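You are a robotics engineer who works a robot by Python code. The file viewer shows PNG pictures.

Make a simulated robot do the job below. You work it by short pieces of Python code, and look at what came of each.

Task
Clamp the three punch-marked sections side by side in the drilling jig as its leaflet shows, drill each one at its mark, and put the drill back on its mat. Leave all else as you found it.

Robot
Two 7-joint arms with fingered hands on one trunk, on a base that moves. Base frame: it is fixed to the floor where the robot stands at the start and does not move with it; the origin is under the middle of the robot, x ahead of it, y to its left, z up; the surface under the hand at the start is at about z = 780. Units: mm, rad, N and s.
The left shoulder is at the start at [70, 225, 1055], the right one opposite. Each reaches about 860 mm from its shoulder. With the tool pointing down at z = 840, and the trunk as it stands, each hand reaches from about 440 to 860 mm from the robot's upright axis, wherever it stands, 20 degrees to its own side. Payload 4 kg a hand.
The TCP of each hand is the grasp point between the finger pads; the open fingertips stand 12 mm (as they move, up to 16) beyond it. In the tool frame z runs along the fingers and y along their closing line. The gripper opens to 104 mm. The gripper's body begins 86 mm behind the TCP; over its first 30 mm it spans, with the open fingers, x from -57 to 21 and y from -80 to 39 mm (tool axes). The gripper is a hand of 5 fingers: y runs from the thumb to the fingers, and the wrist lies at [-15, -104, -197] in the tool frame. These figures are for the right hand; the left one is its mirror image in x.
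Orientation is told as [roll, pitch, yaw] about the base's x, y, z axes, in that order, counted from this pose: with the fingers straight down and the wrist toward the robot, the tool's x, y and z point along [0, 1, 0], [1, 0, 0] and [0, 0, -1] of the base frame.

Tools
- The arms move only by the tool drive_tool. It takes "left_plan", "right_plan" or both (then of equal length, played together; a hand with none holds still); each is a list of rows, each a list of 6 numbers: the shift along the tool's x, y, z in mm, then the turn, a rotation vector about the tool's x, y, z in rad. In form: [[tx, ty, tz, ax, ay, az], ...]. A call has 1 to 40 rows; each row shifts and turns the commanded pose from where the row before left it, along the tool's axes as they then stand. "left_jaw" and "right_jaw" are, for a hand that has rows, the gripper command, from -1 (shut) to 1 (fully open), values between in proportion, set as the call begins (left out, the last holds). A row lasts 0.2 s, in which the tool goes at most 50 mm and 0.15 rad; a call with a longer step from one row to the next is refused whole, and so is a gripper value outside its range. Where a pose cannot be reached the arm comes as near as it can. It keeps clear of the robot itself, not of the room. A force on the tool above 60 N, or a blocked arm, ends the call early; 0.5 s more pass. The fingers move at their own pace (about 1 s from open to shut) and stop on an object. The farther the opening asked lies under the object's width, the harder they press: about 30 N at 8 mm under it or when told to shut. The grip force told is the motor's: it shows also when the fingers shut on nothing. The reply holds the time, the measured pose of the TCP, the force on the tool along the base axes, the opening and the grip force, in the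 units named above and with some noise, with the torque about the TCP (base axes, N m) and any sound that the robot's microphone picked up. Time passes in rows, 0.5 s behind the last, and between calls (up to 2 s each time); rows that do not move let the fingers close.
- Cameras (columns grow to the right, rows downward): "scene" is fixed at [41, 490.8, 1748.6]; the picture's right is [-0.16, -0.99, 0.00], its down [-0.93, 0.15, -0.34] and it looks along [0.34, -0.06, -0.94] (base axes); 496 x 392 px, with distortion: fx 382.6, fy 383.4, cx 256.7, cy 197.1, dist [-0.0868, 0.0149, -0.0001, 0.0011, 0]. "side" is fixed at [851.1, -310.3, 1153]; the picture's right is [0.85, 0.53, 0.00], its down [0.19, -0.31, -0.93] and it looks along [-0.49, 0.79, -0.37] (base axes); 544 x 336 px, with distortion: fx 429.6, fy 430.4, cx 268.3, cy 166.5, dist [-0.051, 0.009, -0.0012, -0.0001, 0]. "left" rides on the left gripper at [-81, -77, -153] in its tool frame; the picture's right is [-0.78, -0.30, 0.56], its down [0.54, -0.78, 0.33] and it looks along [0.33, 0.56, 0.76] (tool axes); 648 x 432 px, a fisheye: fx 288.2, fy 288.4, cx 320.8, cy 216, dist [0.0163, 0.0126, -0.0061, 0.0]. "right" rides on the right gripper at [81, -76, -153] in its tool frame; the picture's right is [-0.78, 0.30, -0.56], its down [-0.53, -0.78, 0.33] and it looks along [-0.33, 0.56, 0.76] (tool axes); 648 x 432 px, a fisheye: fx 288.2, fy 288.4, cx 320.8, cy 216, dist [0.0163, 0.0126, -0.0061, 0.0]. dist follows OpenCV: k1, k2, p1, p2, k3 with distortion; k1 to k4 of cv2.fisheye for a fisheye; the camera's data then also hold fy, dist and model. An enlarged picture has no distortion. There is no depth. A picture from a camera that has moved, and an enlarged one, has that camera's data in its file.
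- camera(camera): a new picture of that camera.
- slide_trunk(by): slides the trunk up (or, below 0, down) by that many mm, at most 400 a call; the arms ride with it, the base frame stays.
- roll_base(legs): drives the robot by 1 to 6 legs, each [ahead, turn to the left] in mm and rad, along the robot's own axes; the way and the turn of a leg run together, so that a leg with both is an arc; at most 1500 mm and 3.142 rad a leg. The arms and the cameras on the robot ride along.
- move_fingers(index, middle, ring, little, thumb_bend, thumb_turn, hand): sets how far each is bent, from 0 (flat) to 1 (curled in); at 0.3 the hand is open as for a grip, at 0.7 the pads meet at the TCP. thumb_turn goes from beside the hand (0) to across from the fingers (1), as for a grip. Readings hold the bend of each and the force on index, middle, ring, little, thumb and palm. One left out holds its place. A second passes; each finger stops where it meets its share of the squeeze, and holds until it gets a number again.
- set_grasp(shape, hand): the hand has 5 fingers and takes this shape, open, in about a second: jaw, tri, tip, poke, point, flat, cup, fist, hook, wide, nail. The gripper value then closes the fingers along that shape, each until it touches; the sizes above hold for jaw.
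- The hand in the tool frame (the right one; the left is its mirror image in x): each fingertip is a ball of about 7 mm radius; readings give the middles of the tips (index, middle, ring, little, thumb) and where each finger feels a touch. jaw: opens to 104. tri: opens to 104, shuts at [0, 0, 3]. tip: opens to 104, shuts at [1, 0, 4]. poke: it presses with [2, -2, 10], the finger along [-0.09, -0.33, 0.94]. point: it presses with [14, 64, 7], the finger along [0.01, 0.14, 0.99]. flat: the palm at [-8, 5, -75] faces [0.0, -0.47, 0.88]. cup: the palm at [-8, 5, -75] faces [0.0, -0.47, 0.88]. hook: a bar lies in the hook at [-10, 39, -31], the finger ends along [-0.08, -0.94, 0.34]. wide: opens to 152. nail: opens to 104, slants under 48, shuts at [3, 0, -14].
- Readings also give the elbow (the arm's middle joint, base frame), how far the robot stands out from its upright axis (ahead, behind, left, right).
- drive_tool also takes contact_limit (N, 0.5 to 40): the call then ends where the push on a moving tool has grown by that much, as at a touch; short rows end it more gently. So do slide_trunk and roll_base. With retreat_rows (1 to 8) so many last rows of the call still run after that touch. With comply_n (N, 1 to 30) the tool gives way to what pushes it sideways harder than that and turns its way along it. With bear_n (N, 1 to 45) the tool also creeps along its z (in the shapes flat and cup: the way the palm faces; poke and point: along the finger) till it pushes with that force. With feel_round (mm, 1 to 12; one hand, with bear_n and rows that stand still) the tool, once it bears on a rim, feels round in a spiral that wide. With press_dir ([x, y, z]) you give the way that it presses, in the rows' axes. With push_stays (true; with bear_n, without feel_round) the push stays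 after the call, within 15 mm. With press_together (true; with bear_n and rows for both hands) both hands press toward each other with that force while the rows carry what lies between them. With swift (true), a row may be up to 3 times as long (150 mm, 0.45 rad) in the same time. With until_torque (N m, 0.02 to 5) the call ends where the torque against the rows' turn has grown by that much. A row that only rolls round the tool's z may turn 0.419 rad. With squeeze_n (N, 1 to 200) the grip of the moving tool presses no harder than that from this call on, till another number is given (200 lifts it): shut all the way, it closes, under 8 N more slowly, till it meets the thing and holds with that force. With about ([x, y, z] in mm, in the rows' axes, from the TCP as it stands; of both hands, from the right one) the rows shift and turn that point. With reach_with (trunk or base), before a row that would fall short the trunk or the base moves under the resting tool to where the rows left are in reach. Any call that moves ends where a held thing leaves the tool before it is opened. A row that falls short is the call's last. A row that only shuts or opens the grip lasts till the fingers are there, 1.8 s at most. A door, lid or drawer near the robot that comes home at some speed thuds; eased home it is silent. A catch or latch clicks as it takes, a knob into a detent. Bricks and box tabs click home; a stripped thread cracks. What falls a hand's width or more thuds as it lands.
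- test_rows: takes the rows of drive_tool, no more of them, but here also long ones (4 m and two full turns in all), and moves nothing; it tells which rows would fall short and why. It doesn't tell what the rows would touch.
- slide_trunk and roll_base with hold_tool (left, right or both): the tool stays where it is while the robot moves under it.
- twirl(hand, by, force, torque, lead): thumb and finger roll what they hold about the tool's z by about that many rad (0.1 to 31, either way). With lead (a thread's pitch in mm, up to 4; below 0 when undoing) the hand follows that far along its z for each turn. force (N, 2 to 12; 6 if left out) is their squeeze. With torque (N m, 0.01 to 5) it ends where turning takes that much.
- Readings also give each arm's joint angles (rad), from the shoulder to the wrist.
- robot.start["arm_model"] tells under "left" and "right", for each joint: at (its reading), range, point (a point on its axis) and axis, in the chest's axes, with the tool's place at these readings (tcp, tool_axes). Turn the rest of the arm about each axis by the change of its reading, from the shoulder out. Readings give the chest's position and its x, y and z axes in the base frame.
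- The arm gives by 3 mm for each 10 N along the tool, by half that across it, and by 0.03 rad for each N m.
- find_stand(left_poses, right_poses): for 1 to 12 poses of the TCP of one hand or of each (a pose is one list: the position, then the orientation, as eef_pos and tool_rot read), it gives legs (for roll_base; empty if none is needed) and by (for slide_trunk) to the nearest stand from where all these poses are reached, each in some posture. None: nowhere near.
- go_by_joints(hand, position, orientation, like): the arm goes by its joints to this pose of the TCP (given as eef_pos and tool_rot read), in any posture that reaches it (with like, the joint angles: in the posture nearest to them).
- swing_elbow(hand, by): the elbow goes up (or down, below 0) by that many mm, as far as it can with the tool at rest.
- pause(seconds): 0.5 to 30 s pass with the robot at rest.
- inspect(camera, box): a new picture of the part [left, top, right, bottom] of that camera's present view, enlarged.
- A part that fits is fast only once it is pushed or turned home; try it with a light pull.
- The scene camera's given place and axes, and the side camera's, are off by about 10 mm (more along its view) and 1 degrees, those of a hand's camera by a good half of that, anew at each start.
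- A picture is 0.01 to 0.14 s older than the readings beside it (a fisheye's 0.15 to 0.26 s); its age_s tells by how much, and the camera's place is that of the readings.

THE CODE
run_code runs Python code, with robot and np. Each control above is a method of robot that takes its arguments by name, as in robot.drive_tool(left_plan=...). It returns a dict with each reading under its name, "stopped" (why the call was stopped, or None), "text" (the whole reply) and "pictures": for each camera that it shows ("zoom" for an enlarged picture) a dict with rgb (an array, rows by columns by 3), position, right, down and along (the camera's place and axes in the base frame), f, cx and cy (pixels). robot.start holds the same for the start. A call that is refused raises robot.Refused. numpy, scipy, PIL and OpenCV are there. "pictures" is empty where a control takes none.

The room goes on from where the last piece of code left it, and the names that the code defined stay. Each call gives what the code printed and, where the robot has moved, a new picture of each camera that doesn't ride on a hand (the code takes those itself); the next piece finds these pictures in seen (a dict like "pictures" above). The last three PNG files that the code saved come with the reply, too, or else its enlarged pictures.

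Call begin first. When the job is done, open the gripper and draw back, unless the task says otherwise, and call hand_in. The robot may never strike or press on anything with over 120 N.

Request:
begin()

```text
The code runs in /workdir/runs/start0.
time: 0.0
left_eef_pos: [369.3, 487.0, 1016.0]
left_tool_rot: [-0.001, 0.002, 0.0]
left_force: [0.3, 0.3, 0.2]
left_torque: [0.0, -0.04, -0.03]
left_finger_gap: 103.6
left_gripper_force: 0.0
left_shape: jaw
left_bend: [0.3, 0.3, 0.3, 0.3, 0.3, 0.97]
left_finger forces: [0.1, 0.0, 0.0, 0.0, 0.0, 0.0]
left_fingertips: [[-6.3, 57.5, 2.6], [10.5, 59.1, 4.6], [28.0, 59.7, -0.3], [42.8, 57.6, -18.9], [-0.2, -58.9, 1.8]]
left_joint angles: [-0.009, 1.251, 0.89, 2.025, 1.429, -1.868, 0.208]
left_elbow: [83.0, 543.3, 966.4]
right_eef_pos: [580.3, 102.3, 1033.7]
right_tool_rot: [-0.001, 0.0, 0.001]
right_force: [-0.8, 0.0, 0.0]
right_torque: [-0.04, 0.01, 0.0]
right_finger_gap: 103.9
right_gripper_force: 0.0
right_shape: jaw
right_bend: [0.3, 0.3, 0.3, 0.3, 0.3, 0.97]
right_finger forces: [0.0, 0.1, 0.0, 0.0, 0.0, 0.0]
right_fingertips: [[6.3, 59.2, 2.7], [-11.7, 59.2, 3.4], [-27.5, 59.5, 0.0], [-42.4, 57.7, -20.0], [0.7, -58.4, 1.7]]
right_joint angles: [1.623, -0.106, -1.044, 1.255, 0.794, -1.847, 1.084]
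right_elbow: [394.2, -170.6, 1081.5]
trunk travel left (down, up): [-550.0, 390.0]
robot x, y, heading: [-3.0, 3.9, -0.004]
stands out: [656.0, 270.0, 608.0, 308.0]
chest position: [-0.7, 0.4, 1055.3]
chest axes: [[1.0, 0.0, -0.0001], [0.0, 1.0, -0.0003], [0.0001, 0.0003, 1.0]]
at 0 s; pictures: scene, side
```

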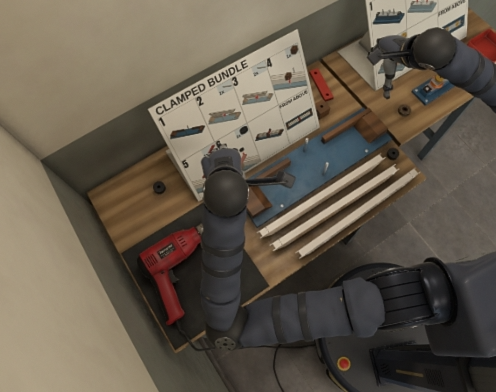

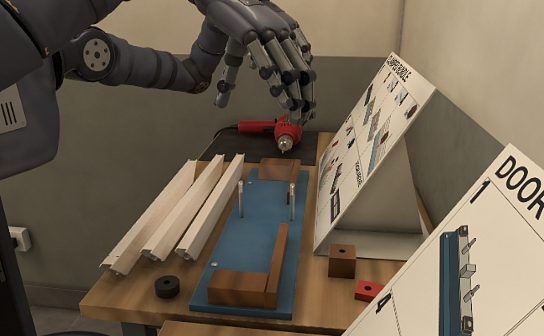

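```python
from PIL import Image
import cv2, json
print(robot.start.keys())
print(robot.start['arm_model'])
def save(p,name):
    Image.fromarray(p['rgb']).save(name)
r=robot.inspect(camera='scene',box=[140,20,330,200]); save(r['pictures']['zoom'],'a.png')
print({k:v for k,v in r['pictures']['zoom'].items() if k!='rgb'}, r['pictures']['zoom']['rgb'].shape)
r=robot.camera(camera='left'); save(r['pictures']['left'],'b.png')
print({k:v for k,v in r['pictures']['left'].items() if k!='rgb'})
r=robot.camera(camera='right'); save(r['pictures']['right'],'c.png')
```

```text
dict_keys(['stopped', 'text', 'time', 'left_eef_pos', 'left_tool_rot', 'left_force', 'left_torque', 'left_finger_gap', 'left_gripper_force', 'left_shape', 'left_bend', 'left_finger forces', 'left_fingertips', 'left_joint angles', 'left_elbow', 'right_eef_pos', 'right_tool_rot', 'right_force', 'right_torque', 'right_finger_gap', 'right_gripper_force', 'right_shape', 'right_bend', 'right_finger forces', 'right_fingertips', 'right_joint angles', 'right_elbow', 'trunk travel left (down, up)', 'robot x, y, heading', 'stands out', 'chest position', 'chest axes', 'pictures', 'arm_model'])
{'left': {'at': [-0.00838, 1.25053, 0.89099, 2.02493, 1.42995, -1.86715, 0.20717], 'range': [[-1.15192, 2.96706], [-0.40143, 2.56563], [-2.56563, 2.56563], [0.03491, 2.51327], [-2.86234, 2.86234], [-2.00713, 2.00713], [-3.00197, 3.00197]], 'point': [[69.8, 154.7, 0.1], [69.8, 224.7, 0.1], [69.6, 318.7, -31.0], [81.7, 542.9, -89.0], [143.9, 542.6, -9.2], [264.4, 501.1, 158.7], [297.5, 501.1, 114.8]], 'axis': [[0.0, -1.0, -0.0003], [1.0, 0.0, -0.0083], [0.0026, -0.9492, 0.3145], [0.7727, -0.1977, -0.6032], [-0.5715, 0.1966, -0.7967], [-0.1649, -0.9786, -0.1232], [-0.6018, 0.0009, 0.7986]], 'slides': [False, False, False, False, False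, False, False], 'tcp': [368.8, 485.9, -38.5], 'tool_axes': [[0.0007, 1.0, -0.0006], [1.0, -0.0007, 0.0], [0.0, -0.0006, -1.0]]}, 'right': {'at': [1.62298, -0.10699, -1.04441, 1.25489, 0.79482, -1.84691, 1.08402], 'range': [[-1.15192, 2.96706], [-0.40143, 2.56563], [-2.56563, 2.56563], [0.03491, 2.51327], [-2.86234, 2.86234], [-2.00713, 2.00713], [-3.00197, 3.00197]], 'point': [[69.8, -155.3, 0.0], [69.8, -225.3, 0.0], [168.1, -214.7, 5.2], [395.1, -172.8, 27.2], [434.2, -91.8, 73.5], [475.4, 87.4, 176.6], [508.5, 87.4, 132.7]], 'axis': [[0.0, -1.0, -0.0003], [0.0524, 0.0003, -0.9986], [0.9929, 0.1068, 0.0521], [0.0083, -0.4998, 0.8661], [0.1957, 0.8502, 0.4888], [0.7057, -0.4682, 0.5317], [0.6017, 0.0, -0.7987]], 'slides': [False, False, False, False, False, False, False], 'tcp': [579.9, 102.4, -20.7], 'tool_axes': [[0.0004, 1.0, 0.0002], [1.0, -0.0004, -0.0001], [-0.0001, 0.0002, -1.0]]}}
{'position': array([  41. ,  490.8, 1748.6]), 'right': array([-0.1645, -0.9864,  0.    ]), 'down': array([-0.926 ,  0.1545, -0.3445]), 'along': array([ 0.3398, -0.0567, -0.9388]), 'f': 804.2, 'cx': 295.6, 'cy': 381.7, 'age_s': 0.078} (388, 496, 3)
{'position': array([ 294.4,  406.7, 1168. ]), 'right': array([-0.2969, -0.7761, -0.5563]), 'down': array([-0.7767,  0.5353, -0.3321]), 'along': array([ 0.5555,  0.3334, -0.7618]), 'f': 288.2, 'cx': 320.8, 'cy': 216.0, 'fy': 288.4, 'dist': array([ 0.0163,  0.0126, -0.0061,  0.    ]), 'model': 'fisheye', 'age_s': 0.225}
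at 0 s; pictures: a.png, b.png, c.png
```

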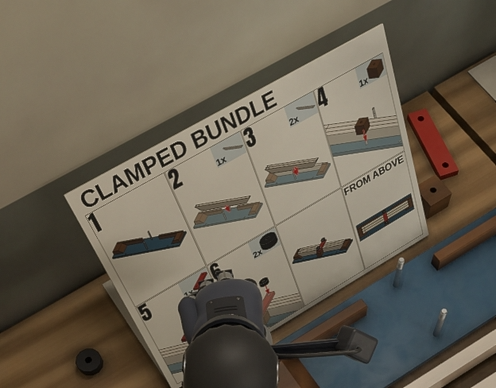

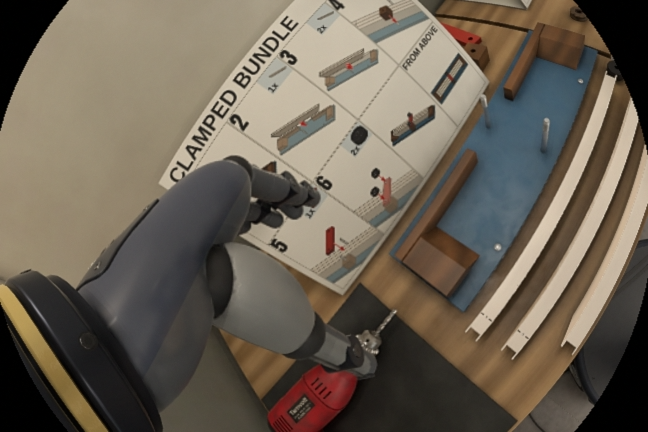

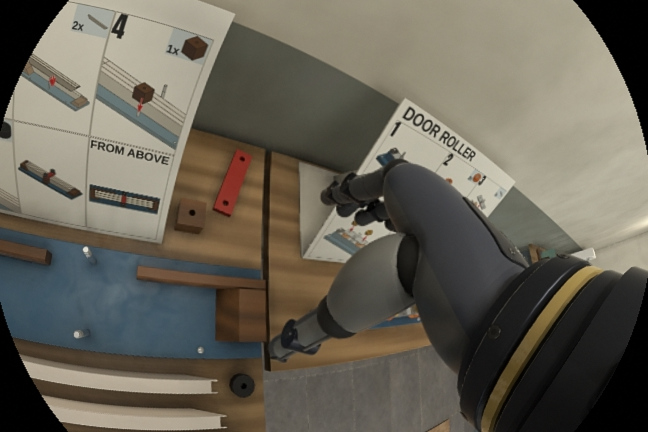

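```python
def zoom(cam,box,name):
    r=robot.inspect(camera=cam,box=box); p=r['pictures']['zoom']; save(p,name); return p
z1=zoom('right',[0,0,240,160],'a.png')
z2=zoom('right',[0,120,200,250],'b.png')
z3=zoom('left',[230,70,470,300],'c.png')
print(z1['rgb'].shape)
```

```text
(648, 648, 3)
at 0 s; pictures: a.png, b.png, c.png
```

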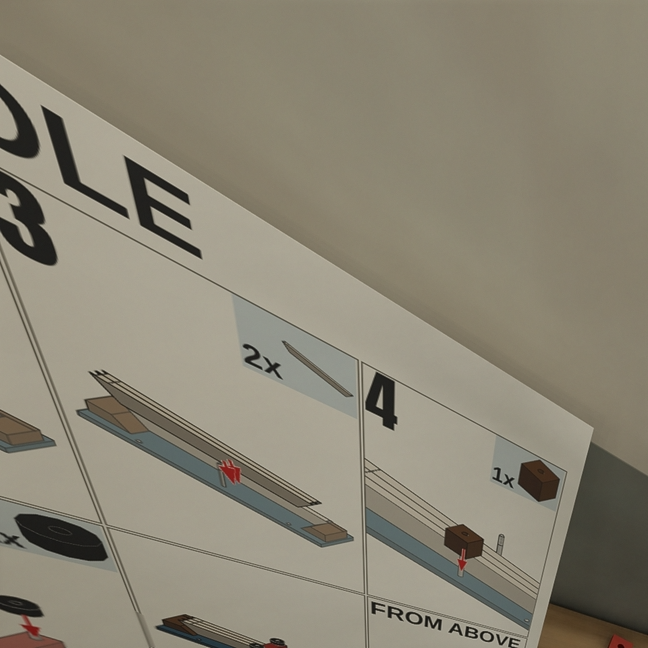

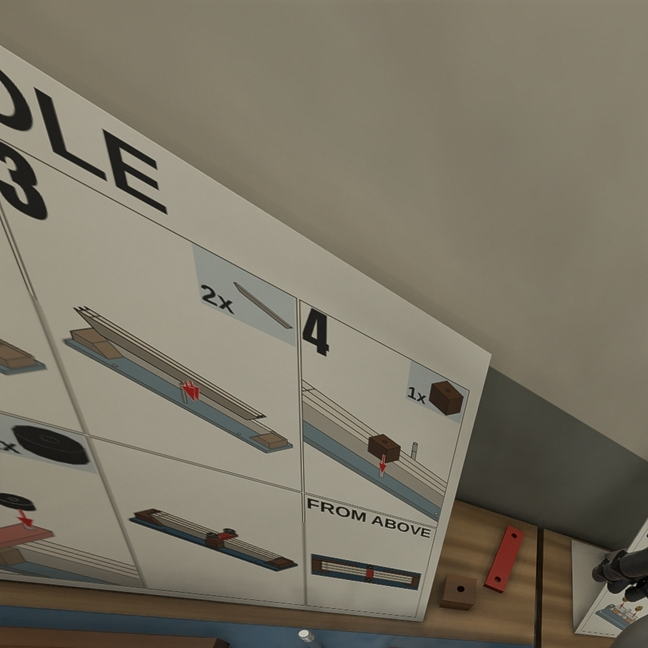

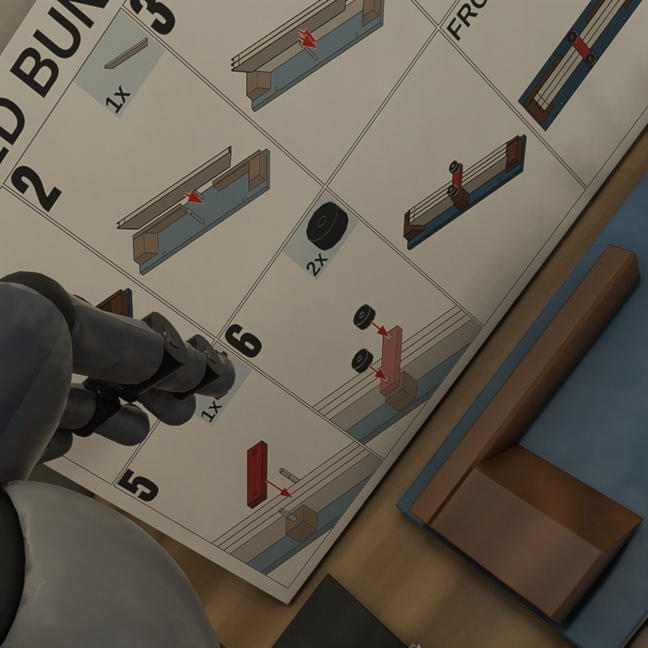

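```python
z1=zoom('right',[85,165,165,230],'a.png')
z2=zoom('right',[10,145,90,215],'b.png')
z3=zoom('right',[95,50,195,150],'c.png')
```

```text
at 0 s; pictures: a.png, b.png, c.png
```

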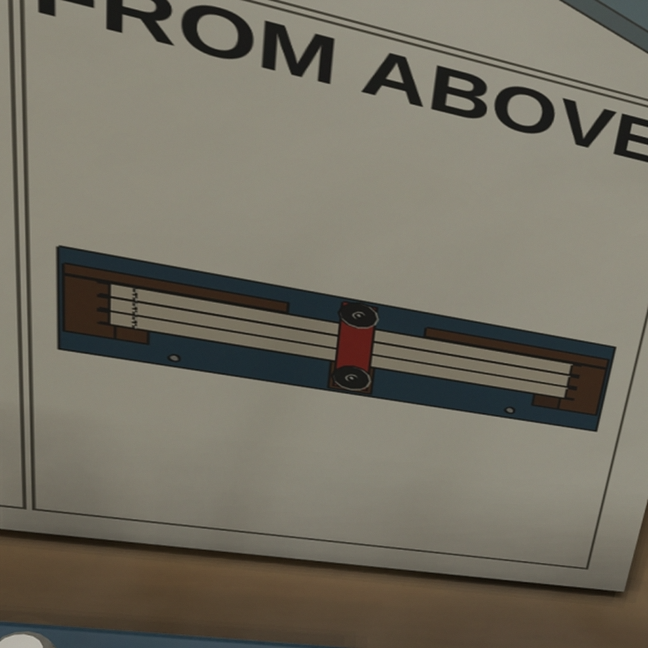

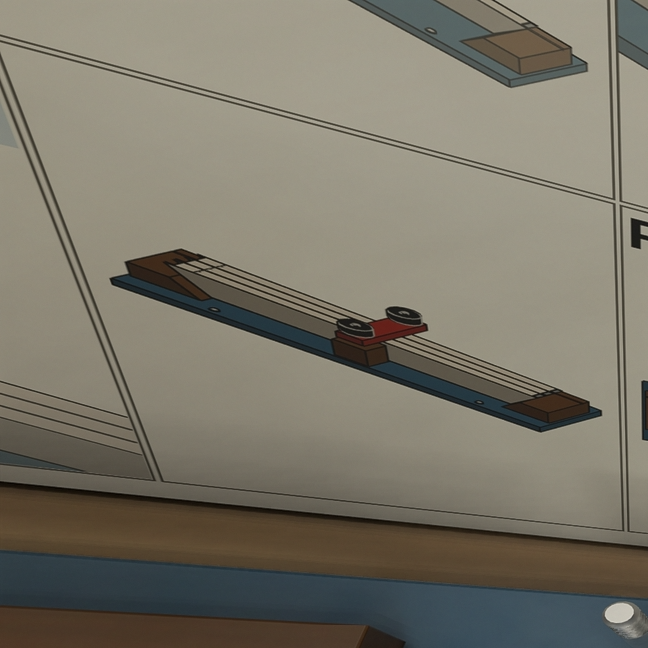

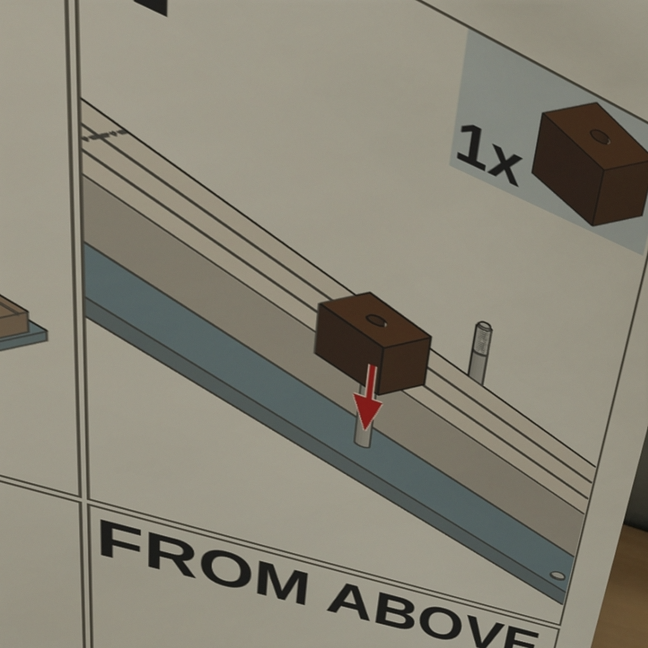

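```python
z1=zoom('left',[265,90,345,165],'a.png')
z2=zoom('left',[300,210,380,290],'b.png')
z3=zoom('left',[345,155,425,235],'c.png')
```

```text
at 0 s; pictures: a.png, b.png, c.png
```

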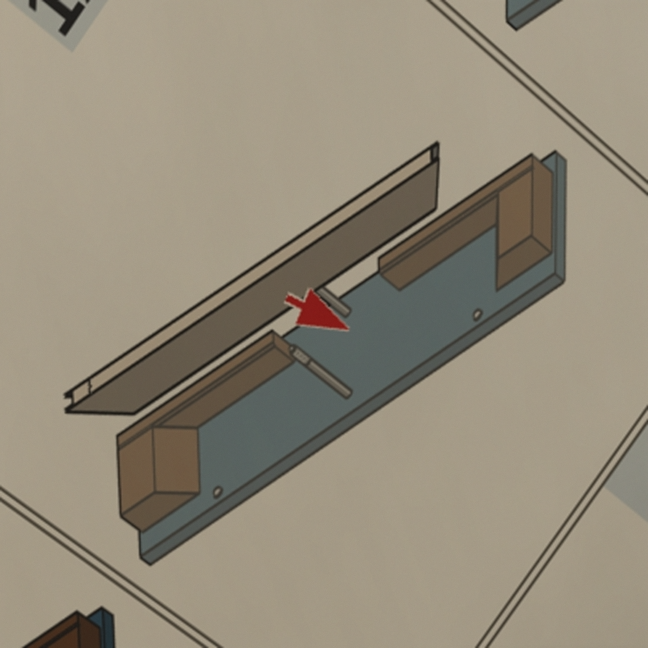

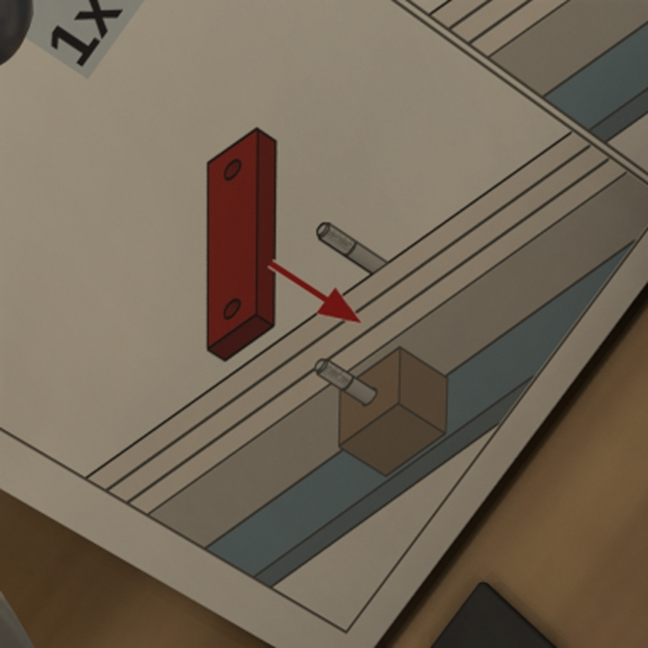

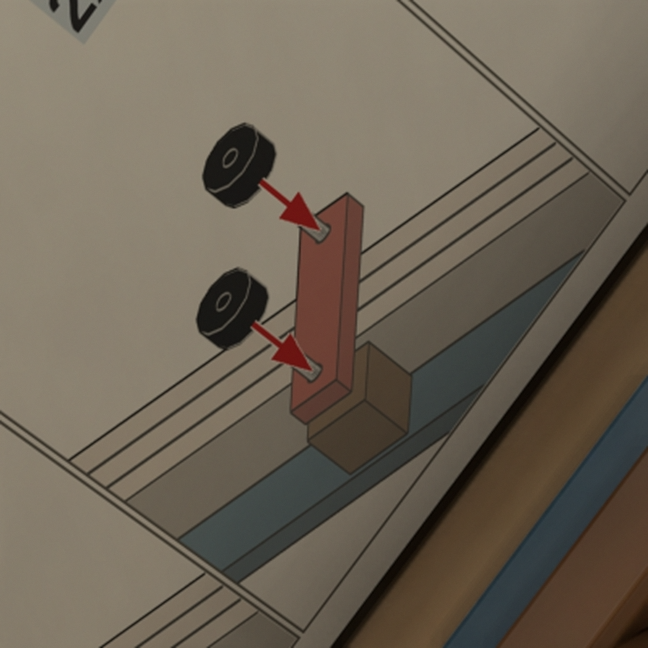

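```python
z1=zoom('left',[455,285,585,375],'a.png')
z2=zoom('side',[80,140,320,330],'b.png')
z3=zoom('scene',[230,100,430,280],'c.png')
```

```text
at 0 s; pictures: a.png, b.png, c.png
```

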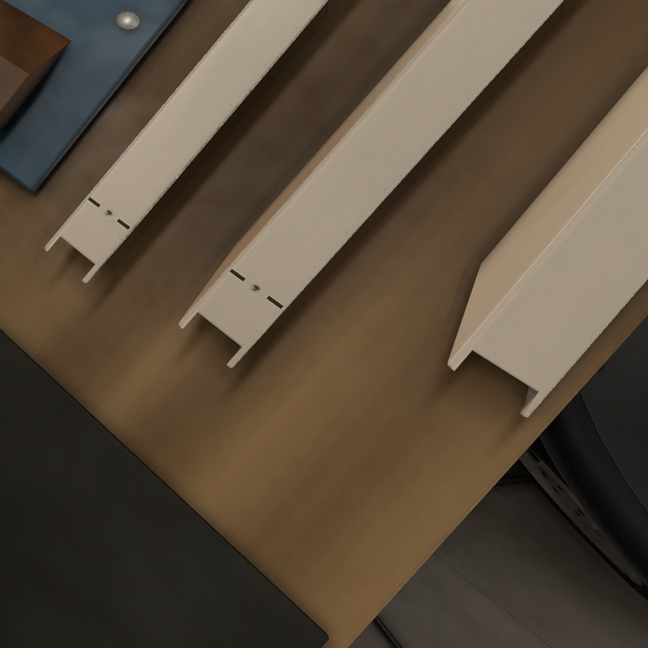

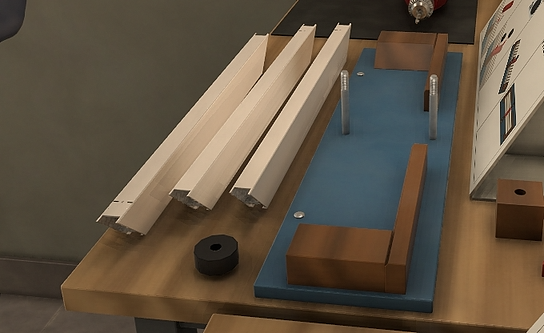

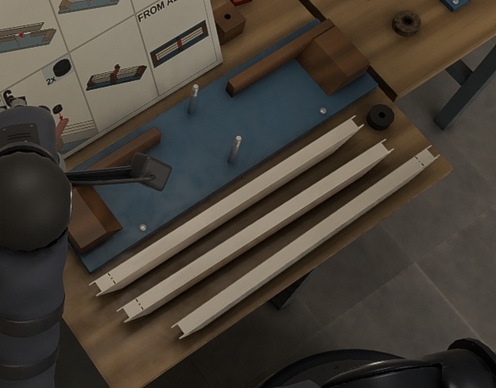

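```python
z1=zoom('scene',[120,205,250,345],'a.png')
z2=zoom('side',[90,220,200,310],'b.png')
z3=zoom('side',[220,95,330,185],'c.png')
```

```text
at 0 s; pictures: a.png, b.png, c.png
```

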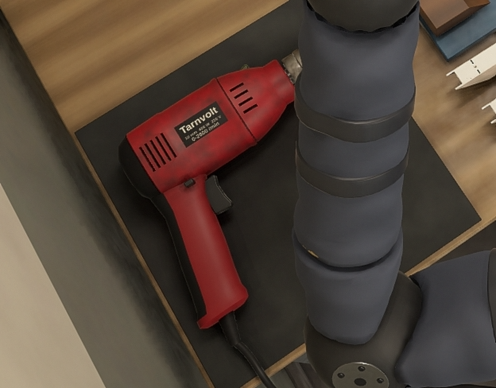

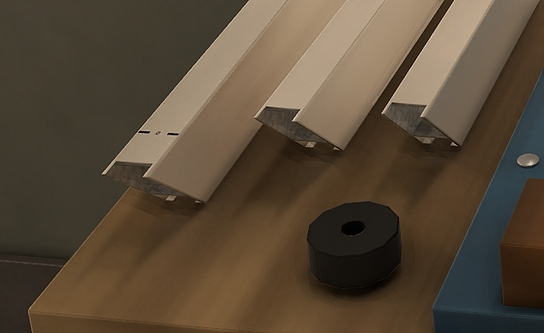

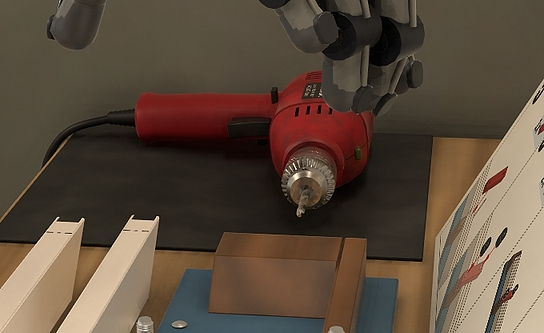

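```python
from scipy.spatial.transform import Rotation as Rot
from scipy.optimize import least_squares
np.set_printoptions(precision=2,suppress=True,linewidth=160)
R0=np.array([[0,1,0],[1,0,0],[0,0,-1.]]).T
def rpy2R(r): return Rot.from_euler('xyz',r).as_matrix()@R0
def R2rpy(R): return Rot.from_matrix(R@R0.T).as_euler('xyz')
def camR(p): 
    M=np.array([p['right'],p['down'],p['along']],float).T
    u,s,vt=np.linalg.svd(M); return u@vt
def ray_c(p,uv):
    u,v=uv; fx=p['f']; fy=p.get('fy',fx)
    x=(u-p['cx'])/fx; y=(v-p['cy'])/fy
    if p.get('model')=='fisheye':
        k=p['dist']; rd=np.hypot(x,y); th=rd
        for _ in range(20):
            th=rd/(1+k[0]*th**2+k[1]*th**4+k[2]*th**6+k[3]*th**8)
        if rd<1e-9: return np.array([0,0,1.])
        return np.array([np.sin(th)*x/rd,np.sin(th)*y/rd,np.cos(th)])
    if 'dist' in p and p['dist'] is not None:
        o=cv2.undistortPoints(np.array([[[x,y]]],float),np.eye(3),np.array(p['dist'],float))[0,0]; x,y=o
    d=np.array([x,y,1.]); return d/np.linalg.norm(d)
def ray(p,uv): return np.array(p['position'],float), camR(p)@ray_c(p,uv)
def proj_c(p,Pc):
    Pc=np.atleast_2d(Pc); fx=p['f']; fy=p.get('fy',fx)
    if p.get('model')=='fisheye':
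        k=p['dist']; r=np.hypot(Pc[:,0],Pc[:,1])+1e-12; th=np.arctan2(r,Pc[:,2])
        rd=th*(1+k[0]*th**2+k[1]*th**4+k[2]*th**6+k[3]*th**8)
        x=Pc[:,0]/r*rd; y=Pc[:,1]/r*rd
    else:
        x=Pc[:,0]/Pc[:,2]; y=Pc[:,1]/Pc[:,2]
        if 'dist' in p and p['dist'] is not None:
            k1,k2,p1,p2,k3=p['dist']; r2=x*x+y*y; s=1+k1*r2+k2*r2**2+k3*r2**3
            x,y=x*s+2*p1*x*y+p2*(r2+2*x*x), y*s+p1*(r2+2*y*y)+2*p2*x*y
    return np.stack([x*fx+p['cx'],y*fy+p['cy']],1)
def proj(p,P): return proj_c(p,(np.atleast_2d(P)-p['position'])@camR(p))
def onz(p,uv,z):
    o,d=ray(p,uv); return o+d*(z-o[2])/d[2]
def tri(obs):
    A=np.zeros((3,3)); b=np.zeros(3)
    for p,uv in obs:
        o,d=ray(p,uv); M=np.eye(3)-np.outer(d,d); A+=M; b+=M@o
    X=np.linalg.solve(A,b)
    return X,[round(float(np.linalg.norm(np.cross(X-ray(p,uv)[0],ray(p,uv)[1]))),1) for p,uv in obs]
S0=robot.start['pictures']['scene']; D0=robot.start['pictures']['side']
L0=robot.camera(camera='left')['pictures']['left']; Rr0=robot.camera(camera='right')['pictures']['right']
print({k:v for k,v in S0.items() if k!='rgb'})
print('stud near top',tri([(S0,(327,164)),(D0,(241,183)),(L0,(547,121)),(Rr0,(78,333))]))
print('stud far top',tri([(S0,(308,139)),(D0,(292,185)),(L0,(484,96)),(Rr0,(86,250))]))
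print('screw R',tri([(S0,(366,150)),(D0,(215,264)),(L0,(581,81)),(Rr0,(201,350))]))
print('screw L',tri([(S0,(284,206)),(D0,(250,182)),(L0,(498,247))]))
for n,uv in dict(nutL=(159,187),nutR=(393,153),block=(323,108),bar1=(313,72),bar2=(328,96),s1L=(261,232),s1R=(382,156),s2L=(273,246),s2R=(395,167),s3L=(300,255),s3R=(415,173)).items():
    print(n,onz(S0,uv,805))
for n,uv in dict(tFL=(87,193),tNL=(176,351),tNR=(425,178),tFR=(320,60),drillrear=(140,258),handleend=(177,320),chuck=(200,229)).items():
    print(n,onz(S0,uv,780))
```

```text
{'position': array([  41. ,  490.8, 1748.6]), 'right': array([-0.16, -0.99,  0.  ]), 'down': array([-0.93,  0.15, -0.34]), 'along': array([ 0.34, -0.06, -0.94]), 'f': 382.6, 'cx': 256.7, 'cy': 197.1, 'fy': 383.4, 'dist': array([-0.09,  0.01, -0.  ,  0.  ,  0.  ]), 'model': 'radial', 'age_s': 0.078}
stud near top (array([445.82, 237.75, 850.45]), [18.3, 9.5, 13.8, 8.7])
stud far top (array([526.73, 272.86, 852.88]), [20.0, 9.7, 12.3, 8.4])
screw R (array([496.26,  97.79, 786.39]), [17.0, 8.7, 14.5, 7.4])
screw L (array([370.51, 366.74, 783.89]), [16.5, 14.7, 8.3])
nutL [453.73 686.46 805.  ]
nutR [448.65  39.42 805.  ]
block [621.31 199.6  805.  ]
bar1 [750.84 200.12 805.  ]
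bar2 [659.37 175.53 805.  ]
s1L [287.65 438.57 805.  ]
s1R [444.63  72.74 805.  ]
s2L [246.94 414.93 805.  ]
s2R [406.64  46.34 805.  ]
s3L [213.24 352.54 805.  ]
s3R [380.43  -3.55 805.  ]
tFL [480.45 892.13 780.  ]
tNL [ 37.86 686.98 780.  ]
tNR [370.2 -40.3 780. ]
tFR [811.76 160.22 780.  ]
drillrear [276.62 756.27 780.  ]
handleend [108.98 676.91 780.  ]
chuck [328.31 593.75 780.  ]
at 0 s; pictures: none, as the robot has not moved
```

```python
import time, pickle
r=robot.camera(camera='left'); print(r.keys()); print(r['text'])
for i in range(4):
    r=robot.pause(seconds=0.5); print(r['left_eef_pos'],r['left_tool_rot'],r['right_eef_pos'],r['robot x, y, heading'],r['chest position'],r['left_force'],r['time'])
print(r['text'])
```

```text
dict_keys(['stopped', 'text', 'taken', 'pictures'])
taken
[369.3, 487.0, 1015.9] [-0.001, 0.002, 0.0] [580.2, 102.4, 1033.6] [-3.0, 3.9, -0.004] [-0.8, 0.4, 1055.3] [-0.1, 0.8, 0.0] 0.5
[369.3, 487.0, 1016.0] [-0.001, 0.002, 0.0] [580.2, 102.4, 1033.7] [-3.0, 3.9, -0.004] [-0.8, 0.4, 1055.3] [-0.5, 0.0, 0.1] 1.0
[369.3, 487.0, 1016.0] [-0.001, 0.002, 0.0] [580.2, 102.4, 1033.7] [-3.0, 3.9, -0.004] [-0.8, 0.4, 1055.3] [0.9, -0.2, 0.0] 1.5
[369.3, 487.0, 1016.0] [-0.001, 0.002, 0.0] [580.3, 102.3, 1033.7] [-3.0, 3.9, -0.004] [-0.8, 0.4, 1055.3] [-0.5, 0.0, -0.2] 2.0
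time: 2.0
left_eef_pos: [369.3, 487.0, 1016.0]
left_tool_rot: [-0.001, 0.002, 0.0]
left_force: [-0.5, 0.0, -0.2]
left_mean force: [-0.16, 0.11, 0.15]
left_torque: [0.0, -0.02, -0.03]
left_finger_gap: 103.6
left_gripper_force: 0.1
left_shape: jaw
left_bend: [0.3, 0.3, 0.3, 0.3, 0.3, 0.97]
left_finger forces: [0.0, 0.0, 0.1, 0.0, 0.0, 0.0]
left_fingertips: [[-6.3, 57.5, 2.6], [10.5, 59.1, 4.6], [28.0, 59.7, -0.3], [42.8, 57.6, -18.9], [-0.2, -58.9, 1.8]]
left_joint angles: [-0.009, 1.251, 0.89, 2.025, 1.429, -1.868, 0.208]
left_elbow: [83.0, 543.3, 966.4]
right_eef_pos: [580.3, 102.3, 1033.7]
right_tool_rot: [-0.001, 0.0, 0.001]
right_force: [-0.3, -0.8, 0.2]
right_mean force: [-0.14, 0.12, 0.15]
right_torque: [0.01, 0.01, 0.02]
right_finger_gap: 103.9
right_gripper_force: 0.1
right_shape: jaw
right_bend: [0.3, 0.3, 0.3, 0.3, 0.3, 0.97]
right_finger forces: [0.1, 0.0, 0.0, 0.0, 0.0, 0.0]
right_fingertips: [[6.3, 59.2, 2.7], [-11.7, 59.2, 3.4], [-27.5, 59.5, 0.0], [-42.4, 57.7, -20.0], [0.7, -58.4, 1.7]]
right_joint angles: [1.623, -0.106, -1.044, 1.255, 0.794, -1.847, 1.084]
right_elbow: [394.2, -170.6, 1081.5]
trunk travel left (down, up): [-550.0, 390.0]
robot x, y, heading: [-3.0, 3.9, -0.004]
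stands out: [656.0, 270.0, 608.0, 308.0]
chest position: [-0.8, 0.4, 1055.3]
chest axes: [[1.0, 0.0, -0.0001], [0.0, 1.0, -0.0003], [0.0001, 0.0003, 1.0]]
at 2 s; pictures: scene, side
```

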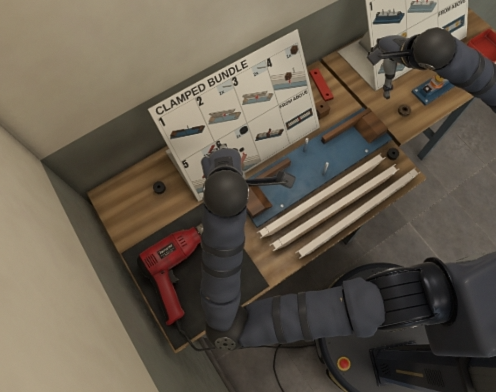

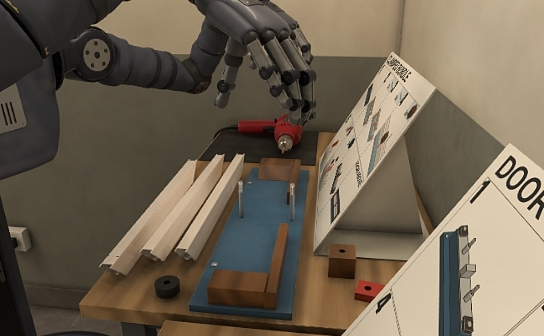

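```python
ST={'r':r}
def upd(r):
    if 'left_eef_pos' in r: ST['r']=r
    if r.get('stopped'): print('STOPPED:',r['stopped'])
    for l in r['text'].split('\n'):
        k=l.split(':')[0]
        if k not in r or k.startswith('sound') or 'sound' in k: 
            if l.strip() and not l.startswith('stopped'): print('  >>',l)
    return r
def pose(h):
    r=ST['r']; return np.array(r[h+'_eef_pos'],float), rpy2R(r[h+'_tool_rot'])
def rows_to(p0,Ra,p1,Rb,step=40,rstep=0.12,n=None):
    rv=Rot.from_matrix(Ra.T@Rb).as_rotvec()
    if n is None: n=int(max(1,np.ceil(np.linalg.norm(p1-p0)/step),np.ceil(np.linalg.norm(rv)/rstep)))
    rows=[];R=Ra
    for k in range(n):
        rows.append(list(R.T@(p1-p0)/n)+list(rv/n)); R=R@Rot.from_rotvec(rv/n).as_matrix()
    return [[float(x) for x in row] for row in rows]
def drive(h,rows,jaw=None,**kw):
    a={h+'_plan':rows}
    if jaw is not None: a[h+'_jaw']=float(jaw)
    return upd(robot.drive_tool(**a,**kw))
def goto(h,p,R=None,step=35,rstep=0.1,jaw=None,n=None,**kw):
    p0,Ra=pose(h)
    if R is None: R=Ra
    rows=rows_to(p0,Ra,np.array(p,float),R,step,rstep,n)
    while rows:
        r=drive(h,rows[:40],jaw,**kw); rows=rows[40:]
        if r['stopped']: break
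    p1,R1=pose(h)
    e=np.linalg.norm(p1-p); er=np.linalg.norm(Rot.from_matrix(R1.T@R).as_rotvec())
    if e>2 or er>0.02: print('  err',round(e,1),round(er,3))
    return r
def test(h,p,R,step=40,rstep=0.14):
    p0,Ra=pose(h); rows=rows_to(p0,Ra,np.array(p,float),R,step,rstep)
    if len(rows)>40: rows=rows_to(p0,Ra,np.array(p,float),R,n=40)
    return robot.test_rows(**{h+'_plan':rows})['text']
def cam(c,name=None):
    p=robot.camera(camera=c)['pictures'][c]
    if c in('left','right'): p['tool']=pose(c); p['hand']=c
    if name: save(p,name)
    return p
def zoom(c,box,name=None):
    p=robot.inspect(camera=c,box=[int(round(x)) for x in box])['pictures']['zoom']
    if c in('left','right'): p['tool']=pose(c); p['hand']=c
    if name: save(p,name)
    return p
TH=0.429
def Rz(a): return Rot.from_rotvec([0,0,a]).as_matrix()
def Ry(a): return Rot.from_rotvec([0,a,0]).as_matrix()
def Rx(a): return Rot.from_rotvec([a,0,0]).as_matrix()
def W(a,b=None,z=None):
    v=np.array(a if b is None else [a,b,z],float); return Rz(TH)@v
def T(p): return Rz(-TH)@np.array(p,float)
def RW(roll=0,pitch=0,yaw=0): return Rz(TH)@rpy2R([roll,pitch,yaw])
def show(h):
    r=ST['r']; p,R=pose(h)
    print(h,'T',T(p),'rpyT',np.round(R2rpy(Rz(-TH)@R),3).tolist(),'F',T(r[h+'_force']),'Tq',T(r[h+'_torque']),'gap',r[h+'_finger_gap'],'ff',r[h+'_finger forces'],'q',r[h+'_joint angles'],'elb',T(r[h+'_elbow']))
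L0['tool']=pose('left'); Rr0['tool']=pose('right'); L0['hand']='left'; Rr0['hand']='right'
upd(robot.slide_trunk(by=100))
show('left');show('right')
# wall / leaflet corners
print('leaflet BR',T(tri([(D0,(313,254)),(Rr0,(163,242)),(L0,(489,90))])[0]))
print('leaflet TR',T(tri([(D0,(436,88)),(Rr0,(235,14)),(S0,(298,30))])[0]))
print('leaflet TL',T(tri([(D0,(391,53)),(L0,(159,187)),(S0,(149,108))])[0]))
print('leaflet BL',T(onz(L0,(343,294),780)))
print('leaflet2 TL',T(tri([(D0,(509,143)),(Rr0,(405,98))])[0]),'BL',T(onz(Rr0,(305,259),780)))
print('outlet',T(onz(D0,(20,238),400)))
print(test('left',W(450,250,1100),RW()))
```

```text
left T [ 537.42  289.27 1115.9 ] rpyT [-0.001, 0.002, -0.431] F [ 0.69 -0.65  1.4 ] Tq [0.04 0.01 0.01] gap 103.6 ff [0.1, 0.1, 0.0, 0.0, 0.1, 0.0] q [-0.012, 1.25, 0.894, 2.025, 1.431, -1.866, 0.206] elb [ 299.85  457.2  1064.6 ]
right T [ 571.82 -149.28 1133.1 ] rpyT [-0.001, 0.002, -0.428] F [ 0.85 -0.06  0.5 ] Tq [ 0.01  0.   -0.04] gap 103.9 ff [0.0, 0.1, 0.1, 0.0, 0.0, 0.0] q [1.623, -0.106, -1.044, 1.255, 0.794, -1.847, 1.082] elb [ 286.2  -321.26 1182.4 ]
leaflet BR [639.53 -60.07 775.48]
leaflet TR [ 783.15  -56.64 1034.29]
leaflet TL [ 783.77  360.4  1035.76]
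leaflet BL [636.91 355.77 780.  ]
leaflet2 TL [ 795.58 -290.31 1040.66] BL [ 643.56 -290.54  780.  ]
outlet [-341.84  485.71  400.  ]
every row is in reach
left fingertips at the last pose, as now bent (base frame): [[361.0, 433.0, 1097.0], [355.0, 449.0, 1096.0], [349.0, 465.0, 1100.0], [340.0, 477.0, 1119.0], [252.0, 390.0, 1098.0]]
at 4 s; pictures: scene, side
```

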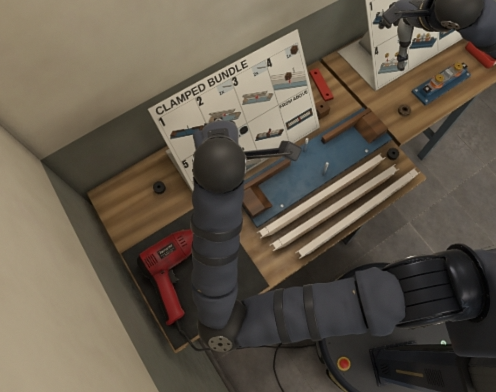

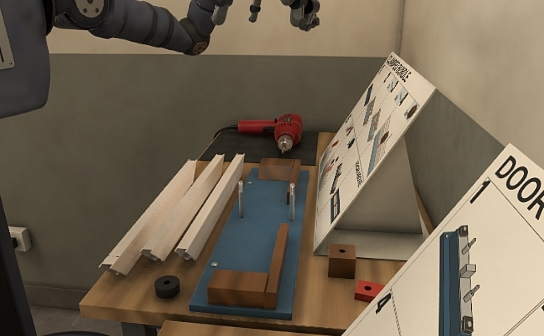

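```python
upd(robot.roll_base(legs=[[0,0.429]],hold_tool='both'))
show('left');show('right'); print(ST['r']['robot x, y, heading'],ST['r']['chest position'],ST['r']['chest axes'],ST['r']['stands out'])
goto('left',W(450,260,1100),RW()); goto('right',W(450,-200,1100),RW())
show('left');show('right')
L1=cam('left','a.png'); R1=cam('right','b.png')
```

```text
left T [ 535.93  291.05 1115.3 ] rpyT [0.002, 0.0, -0.426] F [ 0.34 -0.7   0.  ] Tq [-0.02  0.01  0.  ] gap 103.6 ff [0.1, 0.1, 0.0, 0.1, 0.1, 0.0] q [-0.518, 2.143, 0.679, 1.813, 1.963, -0.89, 0.169] elb [ 179.07  496.07 1316.5 ]
right T [ 571.41 -145.14 1135.4 ] rpyT [-0.006, 0.0, -0.424] F [ 0.68 -0.2  -0.8 ] Tq [-0.    0.01  0.01] gap 103.9 ff [0.0, 0.1, 0.0, 0.0, 0.0, 0.0] q [1.623, 0.513, -1.1, 1.726, 0.979, -2.021, 1.347] elb [ 369.36 -368.32 1184.7 ]
[0.4, 0.5, 0.437] [0.2, 0.9, 1161.3] [[0.9073, 0.4205, -0.0002], [-0.4205, 0.9073, 0.0001], [0.0002, 0.0, 1.0]] [638.0, 270.0, 575.0, 447.0]
  err 2.8 0.007
  err 2.2 0.002
left T [ 449.95  260.55 1099.5 ] rpyT [0.001, -0.002, -0.002] F [-0.73  0.33  0.5 ] Tq [-0.04 -0.01  0.03] gap 103.6 ff [0.0, 0.0, 0.0, 0.0, 0.0, 0.1] q [-0.206, 2.18, 0.501, 2.25, 1.62, -0.988, 1.054] elb [ 124.27  489.24 1343.5 ]
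right T [ 450.17 -200.31 1097.8 ] rpyT [0.001, -0.001, 0.001] F [0.12 0.27 0.2 ] Tq [-0.02 -0.02  0.  ] gap 103.6 ff [0.0, 0.1, 0.0, 0.0, 0.1, 0.1] q [1.714, 1.023, -1.201, 2.274, 1.332, -1.682, 1.194] elb [ 258.52 -493.34 1192.6 ]
at 11 s; pictures: scene, side, a.png, b.png
```

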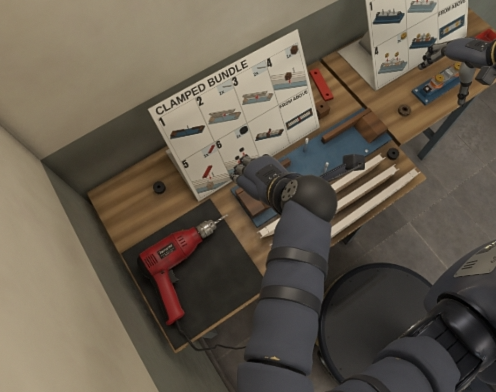

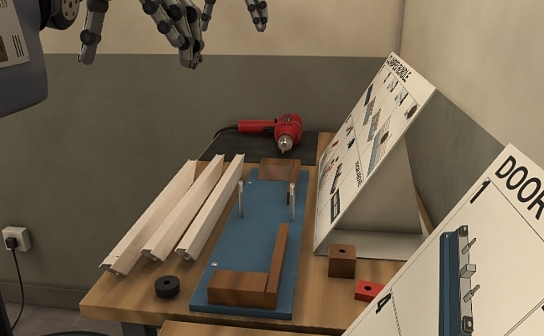

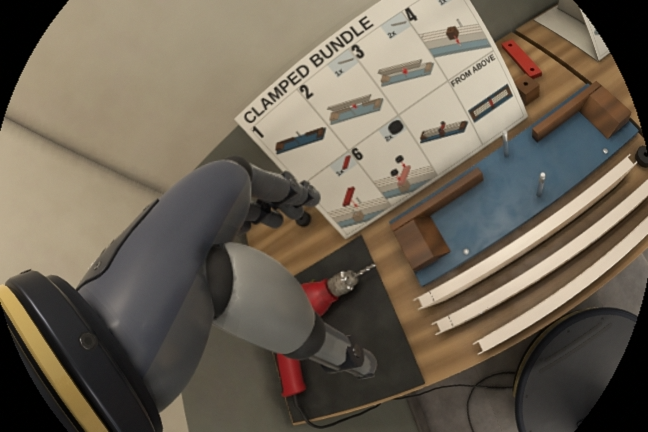

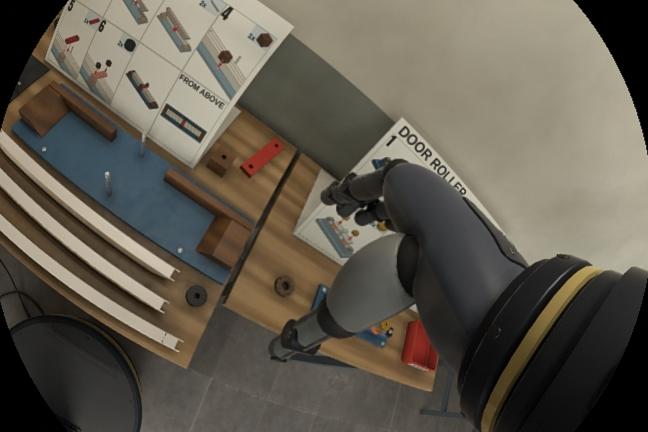

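```python
print(test('right',W(200,-600,1150),RW(0,0,-1.7)))
```

```text
right hand would fall short: row 6, 7, 8, 9, 10, 11, 12, 13 (row 6: joint 6 at its end (1 is at the shoulder); short by 8.0 mm and 0.035 rad; another posture of the arm reaches the last pose; with reach_with the robot looks for a place from which the rows are in reach)
right fingertips at the last pose, as now bent (base frame): [[452.0, -516.0, 1148.0], [436.0, -522.0, 1147.0], [420.0, -527.0, 1151.0], [405.0, -530.0, 1170.0], [412.0, -406.0, 1149.0]]
at 11 s; pictures: scene, side
```

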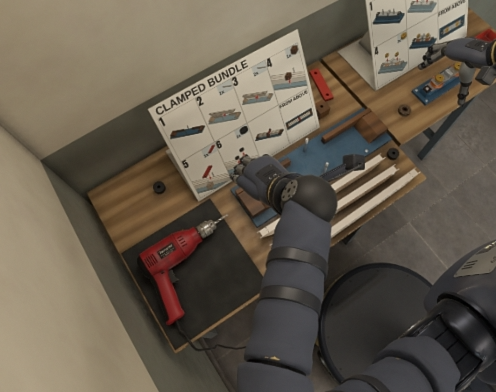

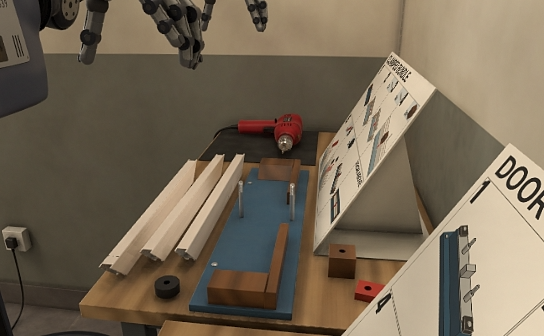

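```python
AM=robot.start['arm_model']
def fk(h,q):
    m=AM[h]; Rm=np.eye(3); t=np.zeros(3); pts=[]; axs=[]
    for i in range(7):
        p=np.array(m['point'][i]); a=np.array(m['axis'][i]); a=a/np.linalg.norm(a)
        pts.append(Rm@p+t); axs.append(Rm@a)
        Ri=Rot.from_rotvec(a*(q[i]-m['at'][i])).as_matrix()
        t=Rm@(p-Ri@p)+t; Rm=Rm@Ri
    A=np.array(m['tool_axes']).T; u,s,vt=np.linalg.svd(A)
    return Rm@np.array(m['tcp'])+t, Rm@(u@vt), np.array(pts), np.array(axs)
def chest():
    r=ST['r']; A=np.array(r['chest axes']).T; u,s,vt=np.linalg.svd(A); return np.array(r['chest position']),u@vt
def ik(h,p,R,q0,ch=None,it=80,wmid=0.0):
    cp,cR=ch if ch is not None else chest()
    p=cR.T@(np.array(p)-cp); R=cR.T@R; q=np.array(q0,float); rg=np.array(AM[h]['range']); lo=rg[:,0]+0.04; hi=rg[:,1]-0.04
    for k in range(it):
        P,Rr,pts,axs=fk(h,q)
        e=np.r_[(p-P)/300,Rot.from_matrix(R@Rr.T).as_rotvec()]
        if np.linalg.norm(e)<1e-4 and (wmid==0 or k>25): break
        J=np.r_[np.cross(axs,P-pts).T/300,axs.T]
        act=np.ones(7,bool)
        for _ in range(3):
            Ja=J*act; Ji=Ja.T@np.linalg.inv(Ja@Ja.T+1e-3*np.eye(6)); dq=Ji@e
            if wmid and k<25:
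                x=(q-(lo+hi)/2)/((hi-lo)/2); dq+=(np.eye(7)-Ji@Ja)@(-wmid*x**5*act)
            bad=((q<=lo)&(dq<0))|((q>=hi)&(dq>0))
            if not (bad&act).any(): break
            act&=~bad
        dq*=min(1,0.3/(np.abs(dq).max()+1e-9)); q=np.clip(q+dq,lo,hi)
    P,Rr,pts,axs=fk(h,q)
    return q,np.linalg.norm(p-P),np.linalg.norm(Rot.from_matrix(R@Rr.T).as_rotvec()),pts@cR.T+cp
for h in('left','right'):
    P,Rr,pts,_=fk(h,ST['r'][h+'_joint angles']); cp,cR=chest(); print(cR@P+cp-pose(h)[0], T(cR@pts[3]+cp), T(cR@pts[5]+cp))
for pp,rr in [((300,-600,1150),(0,0,-0.6)),((300,-600,1150),(0,0.3,0)),((300,-550,1100),(-0.4,0,0)),((300,-550,1100),(0.3,0,-0.3)),((350,-450,1050),(0,0.3,0.5))]:
    print(pp,rr,test('right',W(pp),RW(*rr)).split('\n')[0])
```

```text
[-1.87  0.12 -0.25] [ 125.48  491.98 1344.55] [ 343.7   276.26 1296.36]
[-1.73  0.19 -1.56] [ 257.19 -494.6  1189.76] [ 344.13 -215.03 1293.47]
(300, -600, 1150) (0, 0, -0.6) every row is in reach
(300, -600, 1150) (0, 0.3, 0) every row is in reach
(300, -550, 1100) (-0.4, 0, 0) every row is in reach
(300, -550, 1100) (0.3, 0, -0.3) every row is in reach
(350, -450, 1050) (0, 0.3, 0.5) every row is in reach
at 11 s; pictures: scene, side
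```

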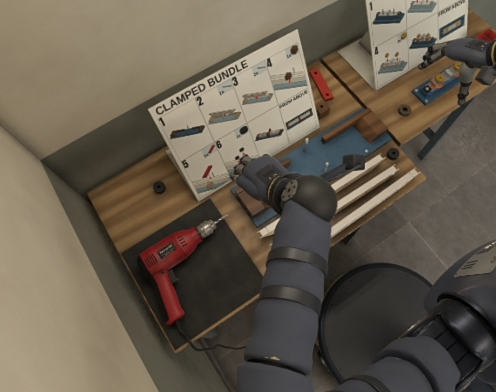

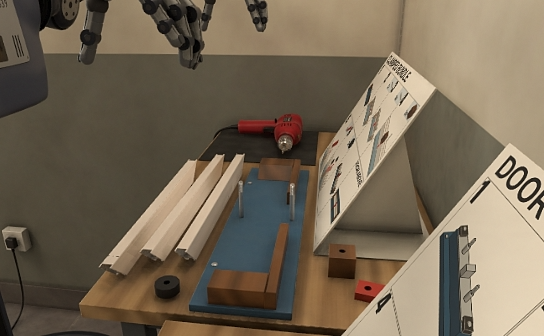

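```python
print(test('right',W(280,-560,1130),RW(0,0.35,-0.2)).split('\n')[0])
goto('right',W(280,-560,1130),RW(0,0.35,-0.2)); show('right')
p=cam('right')
im=p['rgb'].copy()
for a in (-270,-450,-600):
    for b in range(-400,401,100):
        u=proj(p,W(a,b,0))[0]; cv2.circle(im,(int(u[0]),int(u[1])),2,(255,255,0),-1)
Image.fromarray(im).save('a.png')
```

```text
every row is in reach
right T [ 280.6  -559.96 1131.6 ] rpyT [-0.004, 0.353, -0.207] F [ 0.28 -0.35 -0.2 ] Tq [ 0.02  0.06 -0.01] gap 103.6 ff [0.0, 0.1, 0.0, 0.0, 0.1, 0.0] q [1.644, 1.845, -0.997, 1.792, 1.649, -1.913, 0.169] elb [  -2.85 -547.86 1167.7 ]
at 14 s; pictures: scene, side, a.png
```

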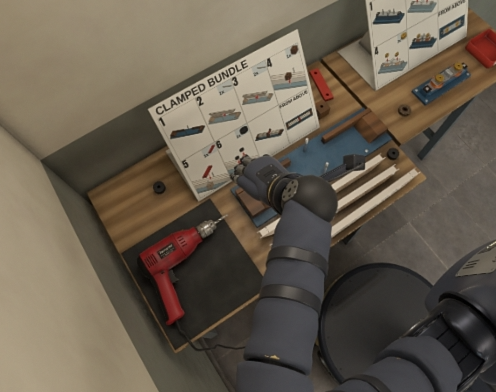

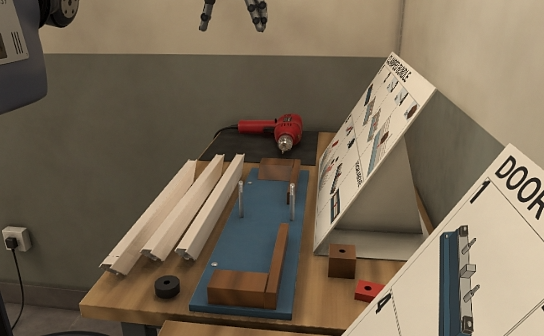

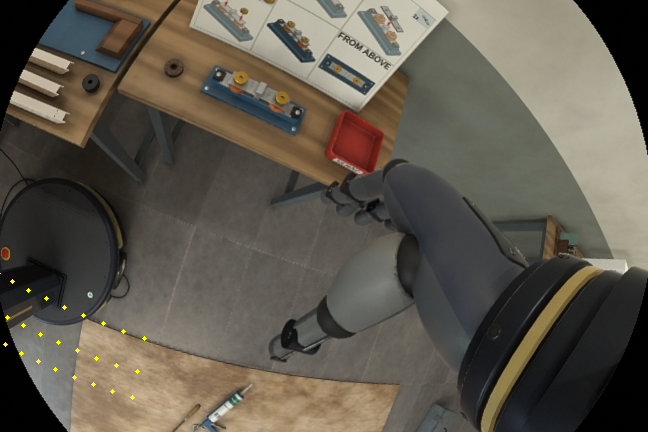

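```python
pA=p
zA=zoom('right',[30,270,150,370],'b.png')
print(test('right',W(260,-600,1000),RW(0,0.45,0.1)).split('\n')[0])
goto('right',W(260,-600,1000),RW(0,0.45,0.1)); show('right')
pB=cam('right','a.png')
```

```text
every row is in reach
right T [ 258.59 -599.93  998.9 ] rpyT [0.001, 0.448, 0.1] F [-0.45  0.21  0.1 ] Tq [0.04 0.02 0.01] gap 103.6 ff [0.0, 0.1, 0.0, 0.0, 0.0, 0.1] q [1.52, 1.99, -1.346, 1.772, 1.689, -1.552, -0.302] elb [ -43.13 -534.71 1169.2 ]
at 16 s; pictures: scene, side, b.png, a.png
```

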